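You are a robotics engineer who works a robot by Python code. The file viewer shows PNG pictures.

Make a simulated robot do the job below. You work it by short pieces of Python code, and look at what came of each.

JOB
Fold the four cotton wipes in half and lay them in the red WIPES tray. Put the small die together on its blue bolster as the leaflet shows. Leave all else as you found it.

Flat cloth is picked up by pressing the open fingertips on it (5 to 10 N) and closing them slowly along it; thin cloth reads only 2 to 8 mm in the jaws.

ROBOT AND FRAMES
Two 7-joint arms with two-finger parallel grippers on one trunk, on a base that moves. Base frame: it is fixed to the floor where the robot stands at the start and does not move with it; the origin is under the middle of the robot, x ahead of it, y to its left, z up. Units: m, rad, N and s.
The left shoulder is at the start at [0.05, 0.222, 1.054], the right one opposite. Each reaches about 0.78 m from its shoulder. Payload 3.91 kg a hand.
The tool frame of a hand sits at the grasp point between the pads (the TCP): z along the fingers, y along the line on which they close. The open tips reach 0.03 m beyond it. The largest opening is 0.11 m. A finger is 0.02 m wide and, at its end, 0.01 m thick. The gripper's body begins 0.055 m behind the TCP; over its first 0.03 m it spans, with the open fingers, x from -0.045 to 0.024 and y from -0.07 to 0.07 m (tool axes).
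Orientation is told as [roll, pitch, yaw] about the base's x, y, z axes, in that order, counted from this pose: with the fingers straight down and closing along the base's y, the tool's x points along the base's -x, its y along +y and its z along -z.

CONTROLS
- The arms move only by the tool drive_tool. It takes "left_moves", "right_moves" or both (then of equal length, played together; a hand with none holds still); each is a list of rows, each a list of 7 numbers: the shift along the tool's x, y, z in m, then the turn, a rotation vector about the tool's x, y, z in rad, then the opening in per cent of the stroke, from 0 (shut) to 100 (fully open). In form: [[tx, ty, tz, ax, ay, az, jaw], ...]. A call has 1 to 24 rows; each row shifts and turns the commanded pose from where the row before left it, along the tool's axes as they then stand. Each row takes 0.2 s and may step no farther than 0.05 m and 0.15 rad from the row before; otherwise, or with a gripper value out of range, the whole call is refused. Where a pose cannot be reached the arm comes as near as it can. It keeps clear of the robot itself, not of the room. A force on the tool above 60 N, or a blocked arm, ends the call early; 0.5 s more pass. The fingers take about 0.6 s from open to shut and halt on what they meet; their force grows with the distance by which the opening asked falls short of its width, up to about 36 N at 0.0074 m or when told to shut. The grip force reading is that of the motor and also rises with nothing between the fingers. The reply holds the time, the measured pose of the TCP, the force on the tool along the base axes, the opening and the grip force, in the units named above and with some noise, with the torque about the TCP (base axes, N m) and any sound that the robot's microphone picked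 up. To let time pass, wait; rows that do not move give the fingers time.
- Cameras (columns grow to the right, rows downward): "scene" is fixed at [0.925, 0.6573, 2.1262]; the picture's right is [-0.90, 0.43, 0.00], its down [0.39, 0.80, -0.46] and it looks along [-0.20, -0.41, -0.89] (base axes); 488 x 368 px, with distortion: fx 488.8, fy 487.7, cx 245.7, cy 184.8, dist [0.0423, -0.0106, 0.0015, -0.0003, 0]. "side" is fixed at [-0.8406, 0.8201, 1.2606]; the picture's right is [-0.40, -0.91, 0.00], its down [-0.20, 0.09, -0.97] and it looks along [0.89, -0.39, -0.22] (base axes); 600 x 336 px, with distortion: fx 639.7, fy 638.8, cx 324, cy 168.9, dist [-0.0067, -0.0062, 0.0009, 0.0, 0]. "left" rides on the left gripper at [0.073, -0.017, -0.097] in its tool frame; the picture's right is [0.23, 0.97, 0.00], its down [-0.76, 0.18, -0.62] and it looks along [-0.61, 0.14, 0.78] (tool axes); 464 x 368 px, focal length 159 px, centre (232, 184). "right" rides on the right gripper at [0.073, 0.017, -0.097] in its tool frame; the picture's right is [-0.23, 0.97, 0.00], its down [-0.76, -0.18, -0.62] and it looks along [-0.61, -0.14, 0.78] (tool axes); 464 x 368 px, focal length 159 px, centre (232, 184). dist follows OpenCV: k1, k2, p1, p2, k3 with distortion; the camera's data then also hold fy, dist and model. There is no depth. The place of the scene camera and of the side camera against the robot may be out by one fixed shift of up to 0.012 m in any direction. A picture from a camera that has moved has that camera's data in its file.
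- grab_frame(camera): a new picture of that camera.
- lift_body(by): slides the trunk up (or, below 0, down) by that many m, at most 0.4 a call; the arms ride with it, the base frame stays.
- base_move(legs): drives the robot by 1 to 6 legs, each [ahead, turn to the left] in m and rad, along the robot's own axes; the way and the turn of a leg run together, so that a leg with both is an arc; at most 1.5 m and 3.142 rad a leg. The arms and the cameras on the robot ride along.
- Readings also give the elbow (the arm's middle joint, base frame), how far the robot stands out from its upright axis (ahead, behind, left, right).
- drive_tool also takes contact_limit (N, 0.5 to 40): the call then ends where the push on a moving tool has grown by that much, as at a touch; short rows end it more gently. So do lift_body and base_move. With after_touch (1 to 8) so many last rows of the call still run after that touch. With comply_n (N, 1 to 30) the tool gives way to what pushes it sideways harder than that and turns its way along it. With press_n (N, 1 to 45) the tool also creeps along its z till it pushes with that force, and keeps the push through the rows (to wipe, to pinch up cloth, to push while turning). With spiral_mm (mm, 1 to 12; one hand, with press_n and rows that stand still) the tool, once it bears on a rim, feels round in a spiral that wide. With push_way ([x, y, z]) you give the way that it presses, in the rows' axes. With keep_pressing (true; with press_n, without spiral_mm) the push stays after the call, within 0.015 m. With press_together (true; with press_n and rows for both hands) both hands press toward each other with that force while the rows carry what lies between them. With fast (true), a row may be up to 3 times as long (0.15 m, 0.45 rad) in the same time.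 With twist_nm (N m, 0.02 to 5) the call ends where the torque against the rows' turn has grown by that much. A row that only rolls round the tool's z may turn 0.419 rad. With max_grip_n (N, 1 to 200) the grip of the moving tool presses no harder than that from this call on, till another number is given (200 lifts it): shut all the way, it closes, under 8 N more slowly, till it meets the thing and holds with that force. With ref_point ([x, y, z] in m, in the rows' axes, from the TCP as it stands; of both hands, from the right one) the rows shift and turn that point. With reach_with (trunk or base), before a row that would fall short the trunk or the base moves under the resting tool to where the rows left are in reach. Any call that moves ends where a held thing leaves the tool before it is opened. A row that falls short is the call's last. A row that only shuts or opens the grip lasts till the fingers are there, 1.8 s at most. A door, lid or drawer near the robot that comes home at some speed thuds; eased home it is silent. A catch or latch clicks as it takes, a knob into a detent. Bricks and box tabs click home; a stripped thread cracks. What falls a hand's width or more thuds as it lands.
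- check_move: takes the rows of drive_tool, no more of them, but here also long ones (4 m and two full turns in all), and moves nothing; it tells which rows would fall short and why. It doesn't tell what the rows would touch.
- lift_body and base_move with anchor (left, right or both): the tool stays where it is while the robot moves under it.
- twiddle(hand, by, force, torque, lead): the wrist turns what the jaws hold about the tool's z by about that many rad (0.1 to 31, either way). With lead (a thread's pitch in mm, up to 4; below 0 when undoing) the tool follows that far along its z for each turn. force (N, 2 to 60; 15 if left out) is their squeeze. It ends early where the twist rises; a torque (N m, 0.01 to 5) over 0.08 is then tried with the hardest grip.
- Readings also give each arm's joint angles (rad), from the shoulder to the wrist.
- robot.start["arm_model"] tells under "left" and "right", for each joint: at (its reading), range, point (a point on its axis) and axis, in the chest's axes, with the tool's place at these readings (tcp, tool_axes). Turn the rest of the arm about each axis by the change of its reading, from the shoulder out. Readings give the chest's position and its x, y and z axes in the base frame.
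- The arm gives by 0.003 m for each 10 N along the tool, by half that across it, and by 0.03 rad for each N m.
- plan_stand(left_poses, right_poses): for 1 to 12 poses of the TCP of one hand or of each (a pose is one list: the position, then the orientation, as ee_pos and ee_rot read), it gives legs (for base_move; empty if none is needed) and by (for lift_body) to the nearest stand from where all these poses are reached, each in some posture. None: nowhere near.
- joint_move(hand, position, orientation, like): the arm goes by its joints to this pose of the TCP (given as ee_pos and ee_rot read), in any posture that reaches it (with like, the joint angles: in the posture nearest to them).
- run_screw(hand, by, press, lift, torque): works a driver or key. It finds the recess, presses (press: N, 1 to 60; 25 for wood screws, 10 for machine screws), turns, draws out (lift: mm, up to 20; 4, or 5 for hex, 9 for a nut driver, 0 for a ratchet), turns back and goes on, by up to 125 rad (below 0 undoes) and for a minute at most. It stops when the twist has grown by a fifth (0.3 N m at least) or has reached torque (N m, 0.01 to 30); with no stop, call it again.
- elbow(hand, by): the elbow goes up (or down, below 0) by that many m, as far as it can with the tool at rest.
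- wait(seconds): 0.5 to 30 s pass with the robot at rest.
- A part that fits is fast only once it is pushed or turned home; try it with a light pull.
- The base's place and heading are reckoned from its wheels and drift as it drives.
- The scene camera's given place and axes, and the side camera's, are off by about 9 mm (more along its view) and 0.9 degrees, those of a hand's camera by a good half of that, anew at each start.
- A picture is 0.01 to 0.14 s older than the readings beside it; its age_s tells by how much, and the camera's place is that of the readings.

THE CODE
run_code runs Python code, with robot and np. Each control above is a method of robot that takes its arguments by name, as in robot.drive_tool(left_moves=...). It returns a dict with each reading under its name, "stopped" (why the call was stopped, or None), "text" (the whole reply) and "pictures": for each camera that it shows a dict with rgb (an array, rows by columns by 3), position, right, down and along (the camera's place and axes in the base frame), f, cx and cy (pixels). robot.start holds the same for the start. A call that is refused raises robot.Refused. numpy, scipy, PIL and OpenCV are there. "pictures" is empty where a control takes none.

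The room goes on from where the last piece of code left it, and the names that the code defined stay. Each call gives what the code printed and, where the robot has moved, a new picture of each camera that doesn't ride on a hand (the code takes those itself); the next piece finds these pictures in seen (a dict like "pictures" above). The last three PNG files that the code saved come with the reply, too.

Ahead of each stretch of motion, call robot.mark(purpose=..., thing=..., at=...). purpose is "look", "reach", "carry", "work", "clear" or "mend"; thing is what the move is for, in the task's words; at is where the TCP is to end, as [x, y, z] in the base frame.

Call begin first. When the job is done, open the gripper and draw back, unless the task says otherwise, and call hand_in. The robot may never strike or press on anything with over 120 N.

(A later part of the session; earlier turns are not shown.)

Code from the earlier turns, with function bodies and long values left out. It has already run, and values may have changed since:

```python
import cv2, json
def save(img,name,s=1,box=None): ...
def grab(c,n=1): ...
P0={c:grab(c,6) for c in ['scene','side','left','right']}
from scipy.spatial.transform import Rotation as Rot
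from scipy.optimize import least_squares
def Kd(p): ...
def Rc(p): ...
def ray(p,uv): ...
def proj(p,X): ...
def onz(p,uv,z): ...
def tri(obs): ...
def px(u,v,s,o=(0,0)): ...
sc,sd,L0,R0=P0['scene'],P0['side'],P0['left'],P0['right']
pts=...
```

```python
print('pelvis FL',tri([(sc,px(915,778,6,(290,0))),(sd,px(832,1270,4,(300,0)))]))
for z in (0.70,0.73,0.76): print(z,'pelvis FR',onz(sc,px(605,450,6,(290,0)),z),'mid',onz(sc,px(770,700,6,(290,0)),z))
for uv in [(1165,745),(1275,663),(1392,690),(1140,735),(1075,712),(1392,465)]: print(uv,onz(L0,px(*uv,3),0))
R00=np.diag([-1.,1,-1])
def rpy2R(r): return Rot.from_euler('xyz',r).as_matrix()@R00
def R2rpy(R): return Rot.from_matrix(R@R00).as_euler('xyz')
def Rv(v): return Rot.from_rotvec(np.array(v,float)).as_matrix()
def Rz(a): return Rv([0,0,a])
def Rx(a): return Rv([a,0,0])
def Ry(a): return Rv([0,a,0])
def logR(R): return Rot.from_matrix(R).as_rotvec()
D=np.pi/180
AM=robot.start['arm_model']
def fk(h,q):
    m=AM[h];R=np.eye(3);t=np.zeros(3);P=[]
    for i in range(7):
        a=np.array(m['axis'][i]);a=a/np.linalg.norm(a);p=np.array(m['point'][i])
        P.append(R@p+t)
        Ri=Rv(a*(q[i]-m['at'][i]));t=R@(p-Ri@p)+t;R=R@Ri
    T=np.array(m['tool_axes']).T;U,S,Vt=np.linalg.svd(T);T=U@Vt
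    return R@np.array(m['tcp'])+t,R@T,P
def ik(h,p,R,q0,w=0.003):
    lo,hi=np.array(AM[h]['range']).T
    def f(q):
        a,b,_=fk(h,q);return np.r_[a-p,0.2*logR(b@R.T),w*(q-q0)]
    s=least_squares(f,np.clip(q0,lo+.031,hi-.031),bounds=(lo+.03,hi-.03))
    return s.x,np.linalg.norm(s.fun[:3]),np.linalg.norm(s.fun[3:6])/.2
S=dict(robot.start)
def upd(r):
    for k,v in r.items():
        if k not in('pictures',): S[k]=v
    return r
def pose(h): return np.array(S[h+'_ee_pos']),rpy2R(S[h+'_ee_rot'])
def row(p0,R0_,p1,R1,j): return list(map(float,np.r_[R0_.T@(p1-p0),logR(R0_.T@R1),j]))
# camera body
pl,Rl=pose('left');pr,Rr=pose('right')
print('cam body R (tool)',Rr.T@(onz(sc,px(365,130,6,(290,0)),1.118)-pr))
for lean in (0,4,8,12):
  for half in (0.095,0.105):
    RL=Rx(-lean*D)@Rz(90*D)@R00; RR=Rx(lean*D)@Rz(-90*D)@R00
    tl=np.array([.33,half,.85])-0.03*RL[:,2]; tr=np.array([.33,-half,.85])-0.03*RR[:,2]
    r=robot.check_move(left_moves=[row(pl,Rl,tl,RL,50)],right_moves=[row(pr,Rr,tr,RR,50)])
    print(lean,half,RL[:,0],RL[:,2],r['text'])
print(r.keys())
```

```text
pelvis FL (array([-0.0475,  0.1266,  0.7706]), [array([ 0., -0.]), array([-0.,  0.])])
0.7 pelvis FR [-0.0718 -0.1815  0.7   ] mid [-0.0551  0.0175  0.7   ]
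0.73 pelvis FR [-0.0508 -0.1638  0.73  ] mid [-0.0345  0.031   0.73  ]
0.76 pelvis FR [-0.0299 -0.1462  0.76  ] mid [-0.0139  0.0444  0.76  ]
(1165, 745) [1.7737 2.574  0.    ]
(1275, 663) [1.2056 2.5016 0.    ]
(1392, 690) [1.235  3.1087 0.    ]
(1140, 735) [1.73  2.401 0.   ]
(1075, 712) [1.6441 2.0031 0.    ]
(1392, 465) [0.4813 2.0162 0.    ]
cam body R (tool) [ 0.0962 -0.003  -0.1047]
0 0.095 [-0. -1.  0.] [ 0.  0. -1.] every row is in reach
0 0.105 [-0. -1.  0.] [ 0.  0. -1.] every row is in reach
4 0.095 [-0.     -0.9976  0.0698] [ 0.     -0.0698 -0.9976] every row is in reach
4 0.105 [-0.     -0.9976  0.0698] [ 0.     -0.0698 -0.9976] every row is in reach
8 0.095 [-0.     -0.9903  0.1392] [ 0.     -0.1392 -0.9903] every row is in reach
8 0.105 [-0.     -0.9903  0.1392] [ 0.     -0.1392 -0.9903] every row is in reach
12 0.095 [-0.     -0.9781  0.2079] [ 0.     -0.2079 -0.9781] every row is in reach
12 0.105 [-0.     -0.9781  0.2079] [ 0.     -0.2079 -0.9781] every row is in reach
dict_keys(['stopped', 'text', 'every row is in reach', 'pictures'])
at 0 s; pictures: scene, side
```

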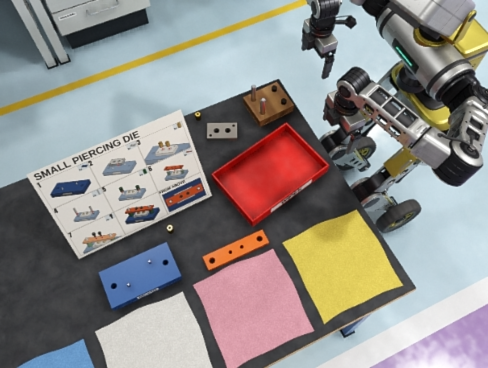

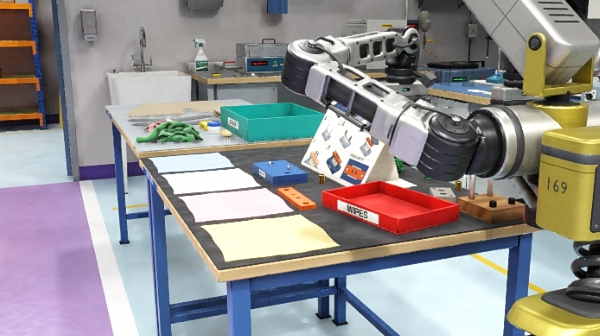

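```python
import pickle
def ortho(p,z,xr,yr,res,grid=None):
    # top view as seen by a robot at the front (up = -y, right = -x)
    xs=np.arange(xr[1],xr[0],-res);ys=np.arange(yr[0],yr[1],res)
    X,Y=np.meshgrid(xs,ys);W=np.c_[X.ravel(),Y.ravel(),np.full(X.size,z)]
    Xc=(W-p['position'])@Rc(p);K,d=Kd(p)
    zc=np.maximum(Xc[:,2],1e-6);x=Xc[:,0]/zc;y=Xc[:,1]/zc;r2=x*x+y*y
    k=1+d[0]*r2+d[1]*r2*r2
    xd=x*k+2*d[2]*x*y+d[3]*(r2+2*x*x);yd=y*k+d[2]*(r2+2*y*y)+2*d[3]*x*y
    u=(K[0,0]*xd+K[0,2]).reshape(X.shape).astype(np.float32);v=(K[1,1]*yd+K[1,2]).reshape(X.shape).astype(np.float32)
    im=cv2.remap(p['rgb'],np.clip(u,-10,2000),np.clip(v,-10,2000),cv2.INTER_CUBIC)
    if grid:
        for gx in np.arange(np.ceil(xr[0]/grid)*grid,xr[1],grid):
            c=int(round((xr[1]-gx)/res));cv2.line(im,(c,0),(c,12),(0,255,0),1);cv2.putText(im,'%.2f'%gx,(c-15,25),0,.4,(0,255,0),1)
            for gy in np.arange(np.ceil(yr[0]/grid)*grid,yr[1],grid):
                r=int(round((gy-yr[0])/res));cv2.drawMarker(im,(c,r),(0,255,0),cv2.MARKER_CROSS,6,1)
        for gy in np.arange(np.ceil(yr[0]/grid)*grid,yr[1],grid):
            r=int(round((gy-yr[0])/res));cv2.putText(im,'%.2f'%gy,(2,r+4),0,.4,(0,255,0),1)
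    return im
save(ortho(sc,0.785,(0.3,1.5),(-0.32,0.58),0.001,0.1),'a.png')
pickle.dump(P0,open('P0.pkl','wb'))
r=robot.check_move(left_moves=[row(pl,Rl,np.array([.33,.03,.85]),Rz(90*D)@R00,50)],right_moves=[row(pr,Rr,np.array([.33,-.03,.85]),Rz(-90*D)@R00,50)]);print(r['text'])
def handR(h,ang,lean,tilt):
    # ang: direction (base yaw) of fold line from right hand to left hand; tilt: fingers tipped away from the robot
    s=1 if h=='left' else -1
    return Rz(ang-90*D)@Ry(-tilt)@Rx(-s*lean)@Rz(s*90*D)@R00
def reach(h,stand,p,R,q0=None,zc=1.054):
    B=Rz(stand[2]);q0=np.array(AM[h]['at']) if q0 is None else q0
    return ik(h,B.T@(p-np.array([stand[0],stand[1],zc])),B.T@R,q0)
u=np.array([.977,.21,0]);n=np.array([-.21,.977,0]);TC=np.array([.542,.039,0])
for stand in [(0.70,0.65,-90*D)]:
  for name,c,ang,tilt in [('yel',[.49,.38,.785],0,0),('pink',[.77,.378,.785],0,0),('white',[1.05,.375,.785],0,0),('td',TC-.08*n+[0,0,.90],12*D,40*D),('end',TC+.05*n+[0,0,.81],12*D,35*D)]:
    for h,s in(('left',1),('right',-1)):
        R=handR(h,ang,8*D,tilt);p=np.array(c)+s*.1*np.array([np.cos(ang),np.sin(ang),0])-.03*R[:,2]
        q0=np.array(AM[h]['at']);q0[6]=0
        q,e1,e2=reach(h,stand,p,R,q0);print(name,h,q.round(2),round(e1,4),round(e2,3))
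```

```text
left hand would fall short: row 1 (row 1: the arm would meet the other arm; short by 0.04 m and 0.297 rad; another posture of the arm reaches the last pose; with reach_with the robot looks for a place from which the rows are in reach)
right hand would fall short: row 1 (row 1: the arm would meet the other arm; short by 0.049 m and 0.384 rad; another posture of the arm reaches the last pose; with reach_with the robot looks for a place from which the rows are in reach)
yel left [ 1.64 -0.04 -1.79  1.88 -1.63  1.21  0.36] 0.0 0.0
yel right [ 1.66  1.64 -1.87  2.38 -1.63  1.33 -0.84] 0.0001 0.0
pink left [ 1.68  1.08 -1.93  2.48 -1.72  1.23 -0.17] 0.0001 0.0
pink right [ 1.55  0.48 -1.76  2.29 -1.75  1.3   0.26] 0.0 0.0
white left [ 1.76  1.84 -1.9   2.02 -1.54  1.44 -1.4 ] 0.0001 0.0
white right [ 1.34 -0.37 -1.57  1.39 -1.83  1.4   0.19] 0.0153 0.071
td left [ 1.79 -0.1  -1.97  0.91 -1.79  1.02 -0.24] 0.0001 0.0
td right [ 1.61  0.63 -1.6   0.99 -1.49  0.87 -1.49] 0.0002 0.001
end left [ 1.7  -0.02 -1.95  1.43 -2.05  1.16  0.25] 0.0 0.0
end right [ 1.56  1.02 -1.77  1.62 -1.72  0.75 -1.16] 0.0001 0.001
at 0 s; pictures: scene, side, a.png
```

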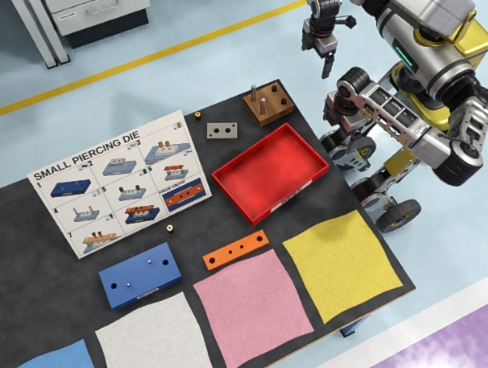

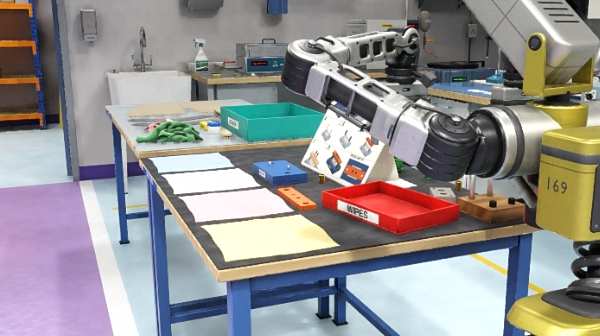

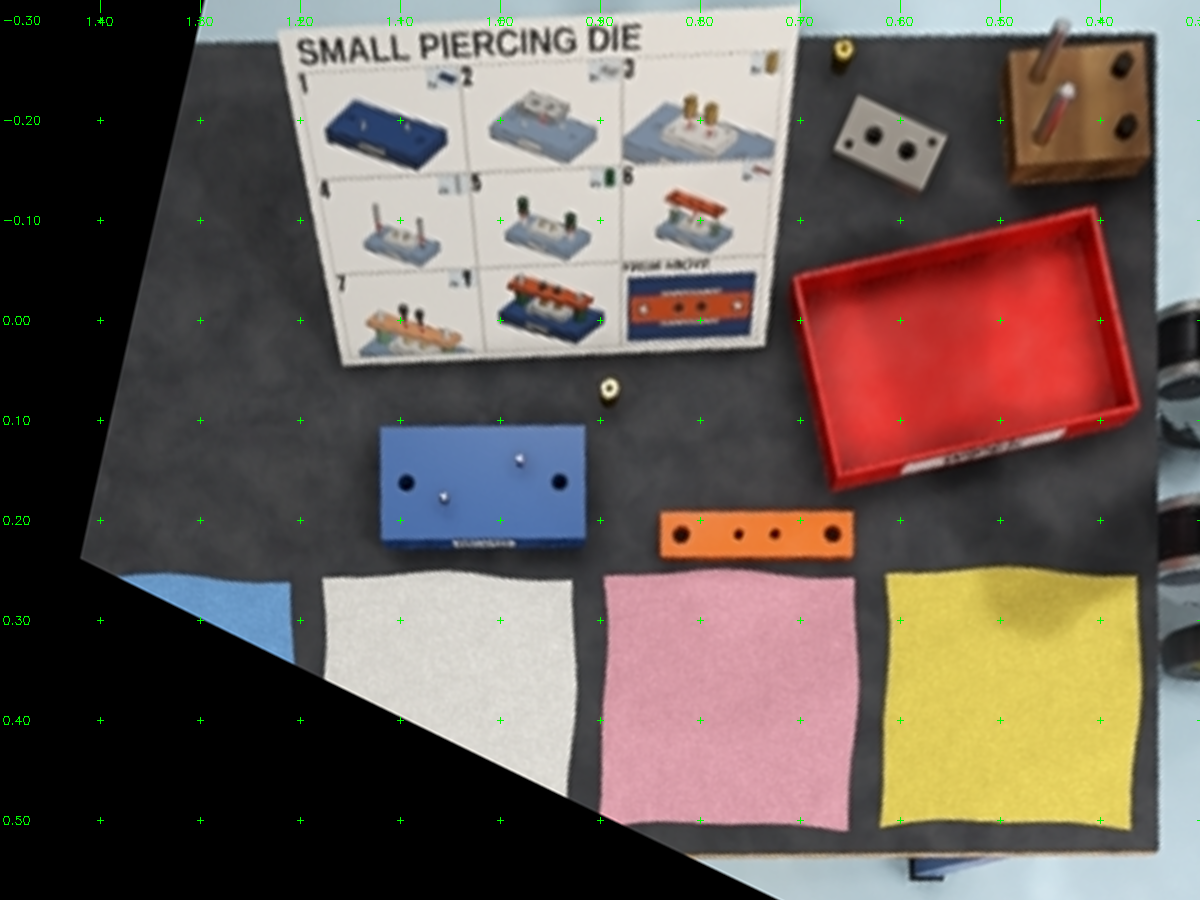

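```python
def show(r=None,keys=('ee_pos','ee_rot','force','grip_width','grip_force','joint angles')):
    if r is not None: print('stopped:',r['stopped'],'| clock',r.get('clock'))
    for h in('left','right'): print(h,*[f"{k}={S[h+'_'+k]}" for k in keys])
    print('base',S['robot x, y, heading'],'chest',S['chest position'])
robot.mark(purpose='reach',thing='blue cotton wipe',at=[1.33,0.375,0.82])
r=upd(robot.base_move(legs=[[0,90*D],[0.55,0],[0.785,-90*D],[0.21,0],[0.57,-90*D]]))
print(r['text'])
P1={c:grab(c,4) for c in ['left','right']}
save(P1['left']['rgb'],'a.png',2.5);save(P1['right']['rgb'],'b.png',2.5)
```

```text
clock: 16.2
left_ee_pos: [1.189, 0.2476, 1.0252]
left_ee_rot: [0.002, 0.002, -1.615]
left_force: [-0.7, -0.9, -1.0]
left_wrist_torque: [-0.04, -0.33, -0.18]
left_grip_width: 0.1099
left_grip_force: 0.0
left_joint angles: [2.065, 0.613, -1.63, 1.829, -1.119, 1.688, -1.913]
left_elbow: [1.456, 0.348, 1.174]
right_ee_pos: [0.9369, 0.3328, 1.0129]
right_ee_rot: [-0.002, 0.002, -1.618]
right_force: [-0.8, -0.3, 0.3]
right_wrist_torque: [0.15, 0.04, -0.09]
right_grip_width: 0.1099
right_grip_force: 0.1
right_joint angles: [2.021, 0.784, -1.497, 2.154, -1.082, 1.714, -1.719]
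right_elbow: [0.662, 0.405, 1.153]
trunk travel left (down, up): [-0.296, 0.187]
robot x, y, heading: [1.0892, 0.6363, -1.613]
stands out: [0.43, 0.29, 0.44, 0.48]
chest position: [1.0906, 0.6388, 1.0537]
chest axes: [[-0.0418, -0.9991, -0.0001], [0.9991, -0.0418, 0.0], [0.0, -0.0001, 1.0]]
cut short: leg 3, 5
at 16 s; pictures: scene, side, a.png, b.png
```

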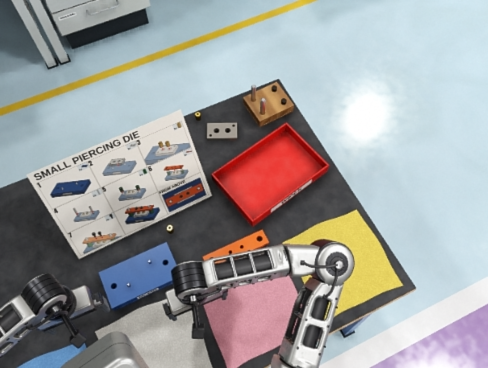

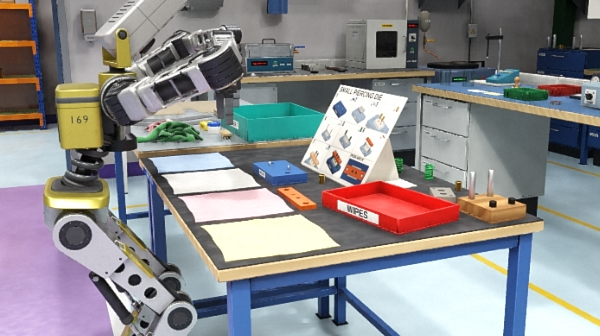

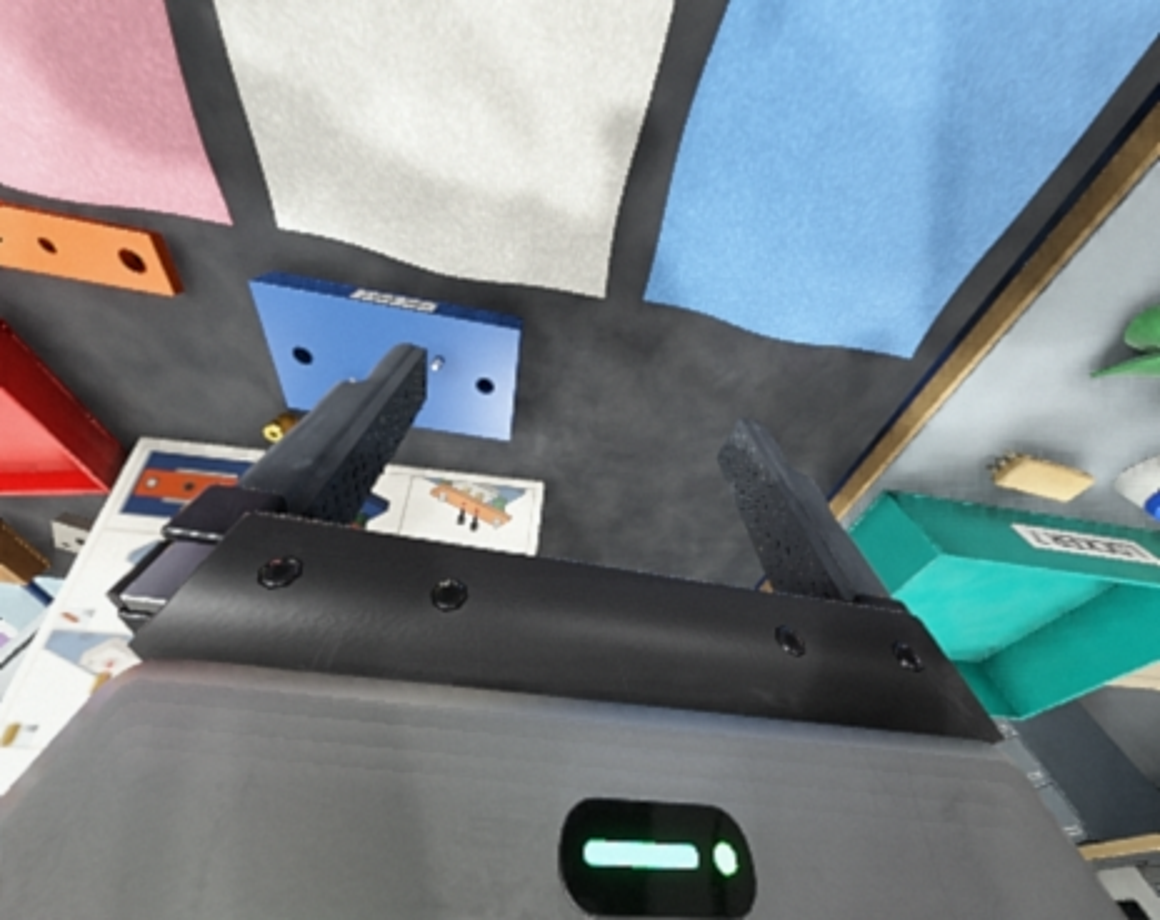

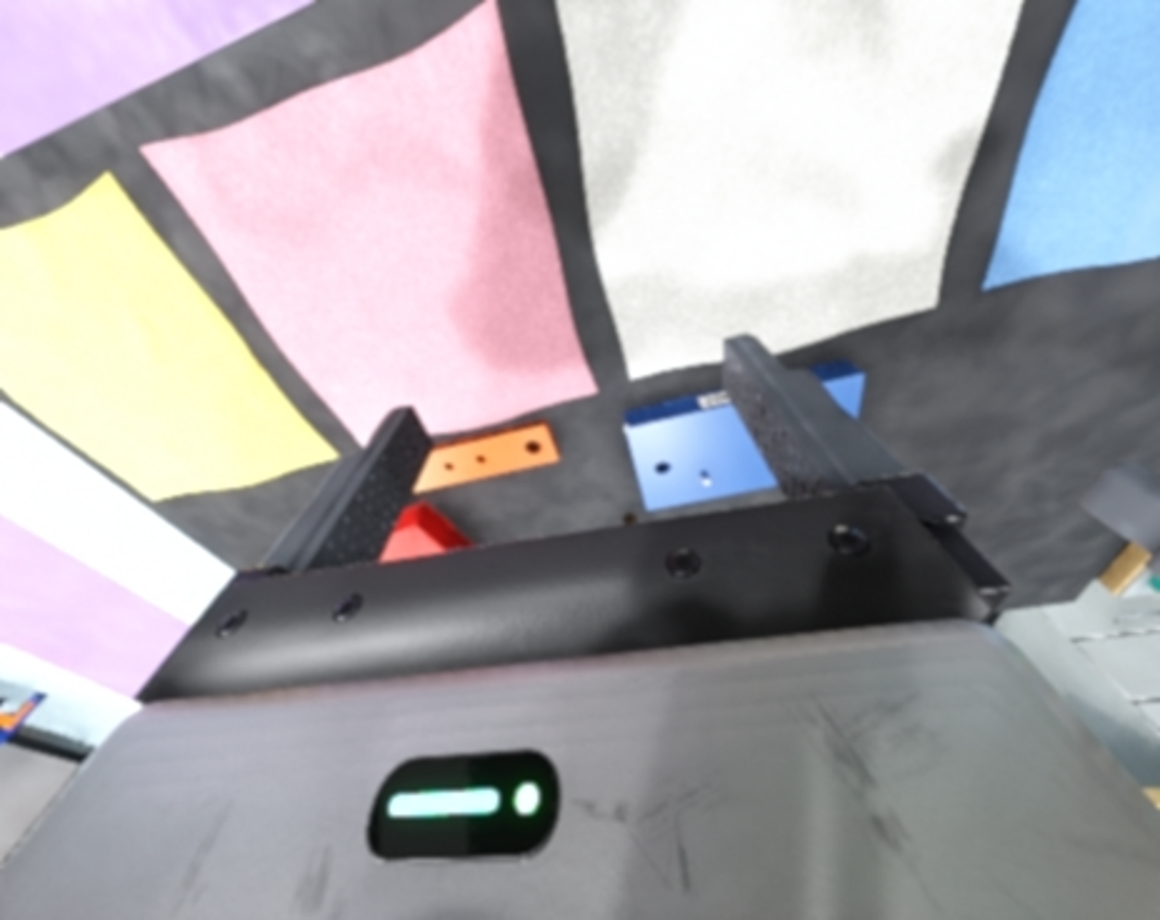

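```python
print({k:v for k,v in r.items() if k not in('pictures','text') and not k.startswith(('left','right'))})
P1['side']=grab('side',8);P1['scene']=grab('scene',6)
save(P1['side']['rgb'],'a.png',6,(290,90,540,240))
a=ortho(P1['left'],0.785,(0.6,1.6),(0.0,0.58),0.001,0.1);b=ortho(P1['right'],0.785,(0.6,1.6),(0.0,0.58),0.001,0.1)
save(np.vstack([a,b]),'b.png')
save(P1['side']['rgb'],'c.png',4,(20,0,280,336))
```

```text
{'stopped': None, 'clock': 16.2, 'trunk travel left (down, up)': [-0.296, 0.187], 'robot x, y, heading': [1.0892, 0.6363, -1.613], 'stands out': [0.43, 0.29, 0.44, 0.48], 'chest position': [1.0906, 0.6388, 1.0537], 'chest axes': [[-0.0418, -0.9991, -0.0001], [0.9991, -0.0418, 0.0], [0.0, -0.0001, 1.0]], 'cut short': 'leg 3, 5'}
at 16 s; pictures: a.png, b.png, c.png
```

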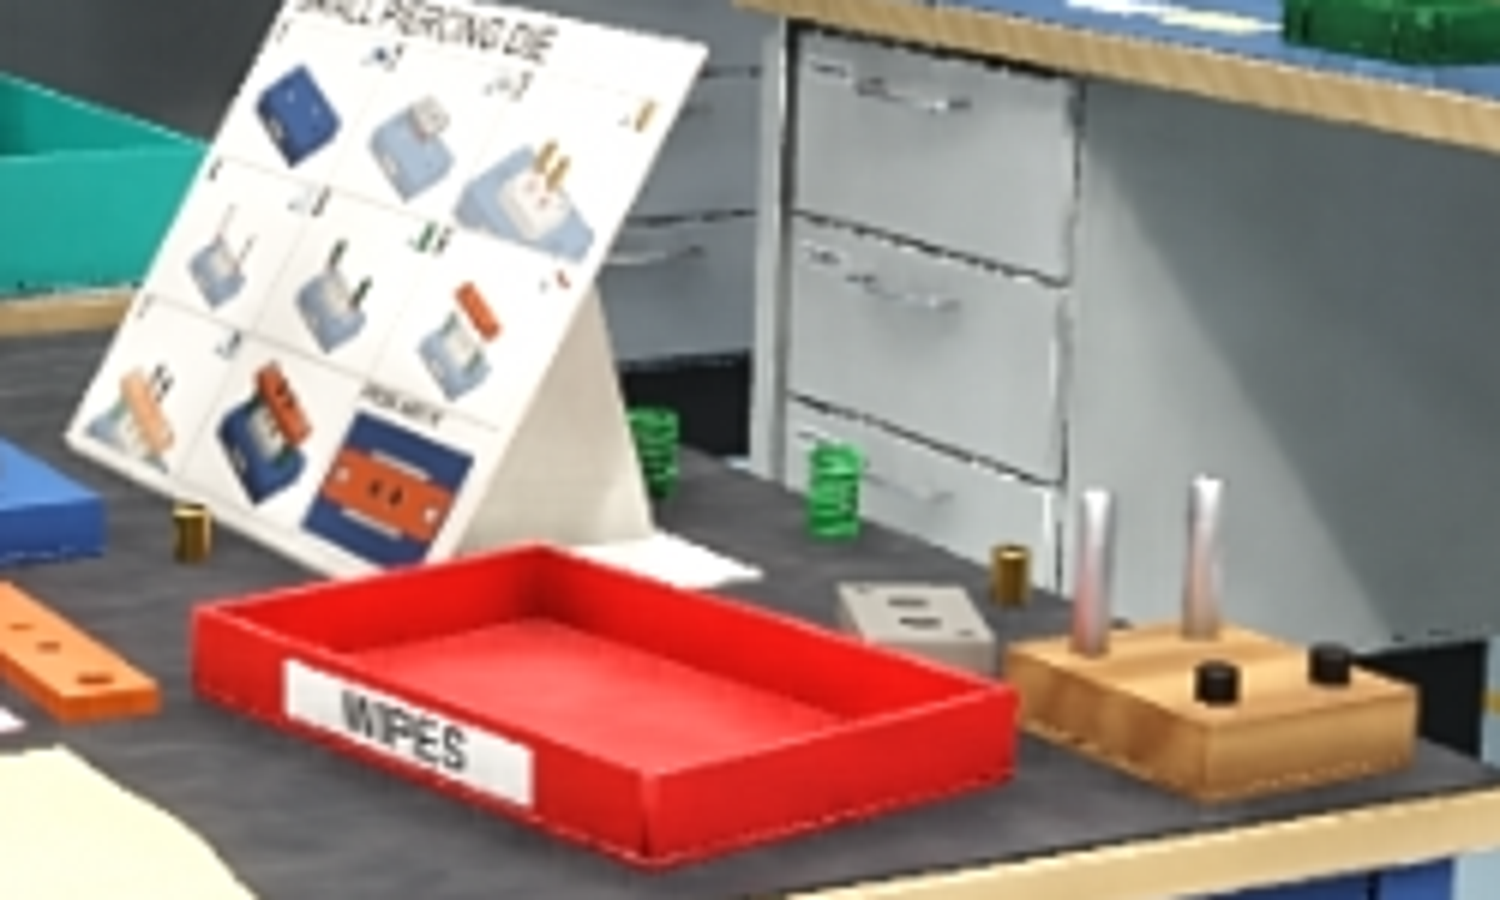

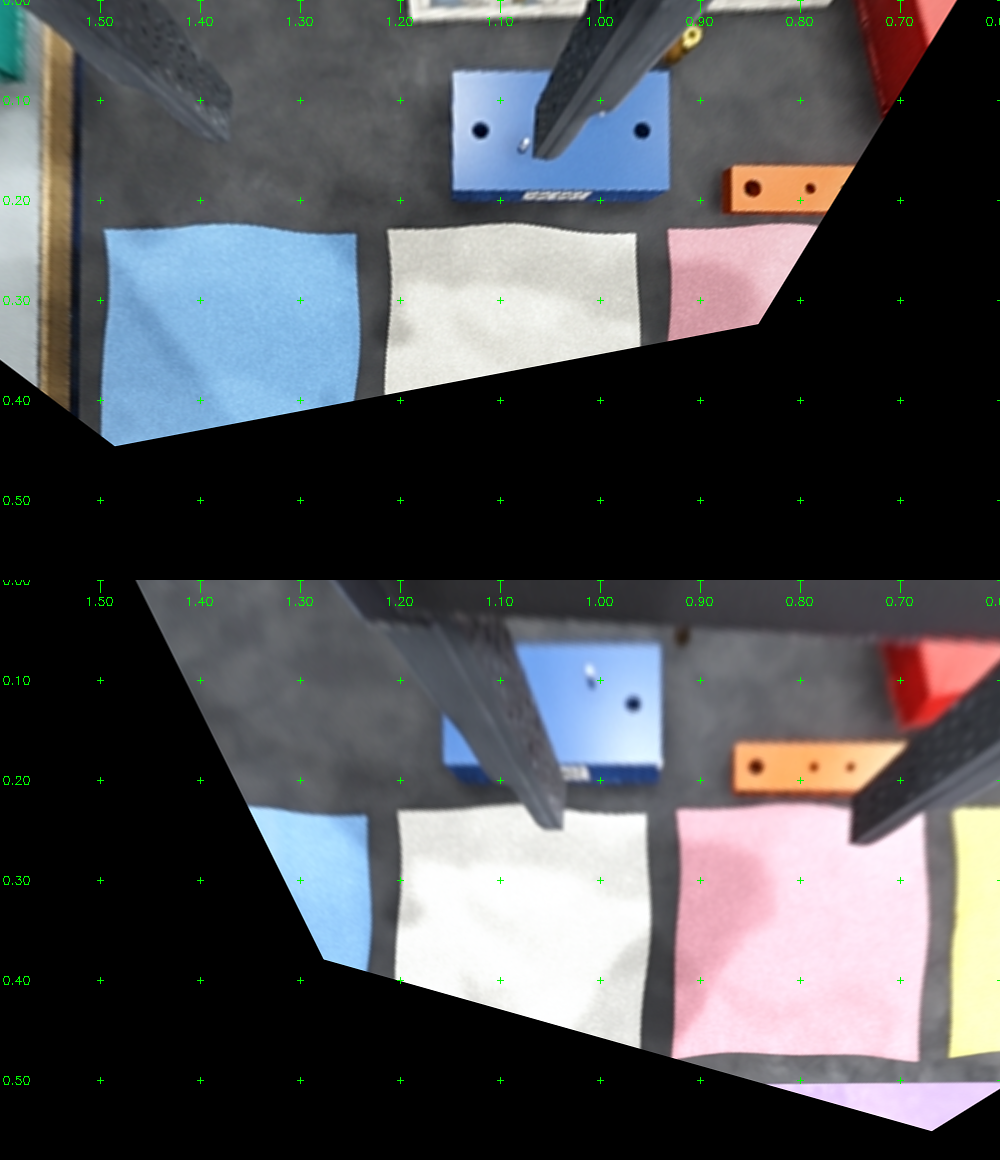

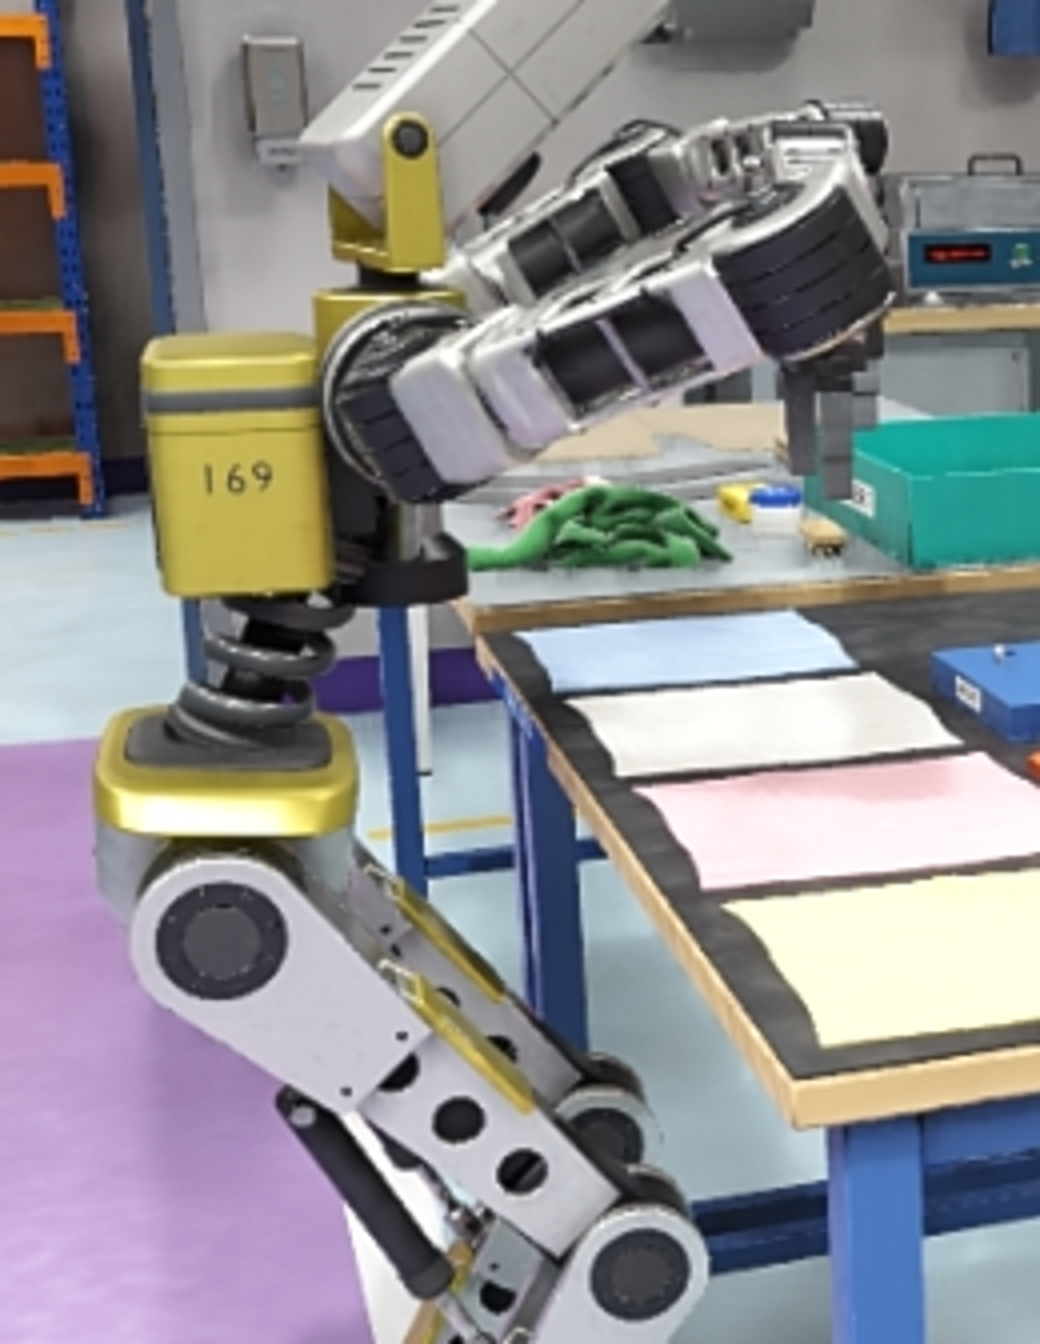

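```python
from scipy.spatial.transform import Slerp
from scipy.ndimage import gaussian_filter1d
JAW={'left':100.,'right':100.}
def plan(W,vmax=0.045,wmax=0.135,smooth=0.6,start=None,nmin=2,ease=True):
    # W: {hand:[(p,R,jaw),...]} equal counts -> {hand:[(p,R,jaw) per row]}
    hs=list(W);K={}
    for h in hs:
        p0,R0_=start[h] if start and h in start else pose(h)
        K[h]=[(p0,R0_,JAW[h])]+[(np.array(p,float),R,j) for p,R,j in W[h]]
    m=len(K[hs[0]]);s=[0.]
    for i in range(1,m):
        s.append(s[-1]+max(max(np.linalg.norm(K[h][i][0]-K[h][i-1][0])/vmax,np.linalg.norm(logR(K[h][i-1][1].T@K[h][i][1]))/wmax,1e-3) for h in hs))
    s=np.array(s);L=s[-1];M=600;ss=np.linspace(0,L,M)
    # speed profile: half steps at both ends
    if ease and L>2.5:
        N=int(np.ceil(L+1.0));w=np.ones(N);w[0]=.6;w[-1]=.4
    else:
        N=max(nmin,int(np.ceil(L)));w=np.ones(N)
    t=np.cumsum(w)/w.sum()*L;t[-1]=L
    out={}
    for h in hs:
        P=np.array([k[0] for k in K[h]]);Pd=np.c_[[np.interp(ss,s,P[:,a]) for a in range(3)]].T
        if m>2 and smooth>0:
            pad=np.vstack([2*Pd[0]-Pd[:0:-1],Pd,2*Pd[-1]-Pd[-2::-1]])
            Pd=gaussian_filter1d(pad,min(smooth/L*M,M/6),axis=0)[M-1:2*M-1]
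        Pt=np.c_[[np.interp(t,ss,Pd[:,a]) for a in range(3)]].T;Pt[-1]=P[-1]
        Rs=Slerp(s,Rot.from_matrix([k[1] for k in K[h]]))(t).as_matrix()
        J=np.interp(t,s,[k[2] for k in K[h]])
        out[h]=[K[h][0]]+[(Pt[i],Rs[i],float(J[i])) for i in range(N)]
    return out
def rows_of(pl_): return {h:[row(q[i][0],q[i][1],q[i+1][0],q[i+1][1],q[i+1][2]) for i in range(len(q)-1)] for h,q in pl_.items()}
def check(rows):
    n=len(next(iter(rows.values())));k=int(np.ceil(n/24))
    if k>1:
        new={}
        for h,rs in rows.items():
            new[h]=[]
            for i in range(0,n,k):
                p=np.zeros(3);R=np.eye(3)
                for x in rs[i:i+k]: p=p+R@np.array(x[:3]);R=R@Rv(x[3:6])
                new[h].append(list(map(float,np.r_[p,logR(R),x[6]])))
        rows=new
    return robot.check_move(**{h+'_moves':v for h,v in rows.items()})['text']
def drive(rows,quiet=False,**kw):
    n=len(next(iter(rows.values())));k=int(np.ceil(n/24));c=int(np.ceil(n/k))
    for i in range(0,n,c):
        r=upd(robot.drive_tool(**{h+'_moves':v[i:i+c] for h,v in rows.items()},**kw))
        for h,v in rows.items(): JAW[h]=v[i:i+c][-1][6]
        ex={a:b for a,b in r.items() if a not in robot.start and a!='pictures'}
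        if ex and not quiet: print('  note:',ex)
        if r['stopped']: print('  STOPPED:',r['stopped']);break
    return r
def go(W,chk=True,vmax=0.045,wmax=0.135,smooth=0.6,start=None,ease=True,**kw):
    rows=rows_of(plan(W,vmax,wmax,smooth,start,ease=ease))
    if chk:
        t=check(rows)
        if 'every row is in reach' not in t: raise RuntimeError(t)
    return drive(rows,**kw)
LOG=[]
def snap(h,n=4,tag=''):
    p=grab(h,n);p['hand']=h;p['tcp']=pose(h);p['grip']=S[h+'_grip_width'];p['base']=list(S['robot x, y, heading']);p['tag']=tag;p['id']=len(LOG);LOG.append(p);return p
for h in('left','right'):
    P0[h].update(hand=h,tcp=(np.array(robot.start[h+'_ee_pos']),rpy2R(robot.start[h+'_ee_rot'])))
    P1[h].update(hand=h,tcp=pose(h))
def pair(c,ang,half,lean,tilt,jaw):
    o={}
    for h,s in(('left',1),('right',-1)):
        R=handR(h,ang,lean,tilt);o[h]=(np.array(c,float)+s*half*np.array([np.cos(ang),np.sin(ang),0])-.03*R[:,2],R,jaw)
    return o
def seq(*ps): return {h:[p[h] for p in ps] for h in ps[0]}
LEAN=8*D
W=seq(pair([1.365,0.355,0.785+0.11],0,0.11,LEAN,0,50))
pl_=plan(W);rows=rows_of(pl_);print(len(rows['left']),check(rows))
for a,b in zip(pl_['left'],pl_['right']):
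    ca=a[0]+a[1]@[.096,0,-.105];cb=b[0]+b[1]@[.096,0,-.105];print(round(np.linalg.norm(ca-cb),3),end=' ')
robot.mark(purpose='reach',thing='blue cotton wipe',at=[1.365,0.355,0.815])
r=go(W);show(r)
A=snap('left',tag='blue_hi');B=snap('right',tag='blue_hi')
save(A['rgb'],'a.png',2.5);save(B['rgb'],'b.png',2.5)
save(np.hstack([ortho(q,0.785,(1.0,1.6),(0.05,0.58),0.001,0.05) for q in(A,B)]),'c.png')
```

```text
13 every row is in reach
0.266 0.25 0.224 0.199 0.176 0.154 0.134 0.116 0.1 0.087 0.077 0.071 0.068 0.067   note: {"left joints allow a turn about the tool's z of": [1.92, -4.014], "right joints allow a turn about the tool's z of": [2.094, -3.142]}
stopped: None | clock 19.4
left ee_pos=[1.4791, 0.3556, 0.9243] ee_rot=[0.004, 0.145, 0.002] force=[-1.3, 1.6, -1.4] grip_width=0.0539 grip_force=0.1 joint angles=[2.094, 1.817, -1.787, 2.192, -1.363, 1.82, -1.089]
right ee_pos=[1.2509, 0.3547, 0.9243] ee_rot=[-0.002, 0.14, -3.14] force=[-1.3, -0.8, 0.6] grip_width=0.0539 grip_force=0.0 joint angles=[2.051, -0.236, -1.744, 1.599, -1.108, 1.155, 0.117]
base [1.0892, 0.6361, -1.613] chest [1.0906, 0.6386, 1.0535]
at 19 s; pictures: scene, side, a.png, b.png, c.png
```

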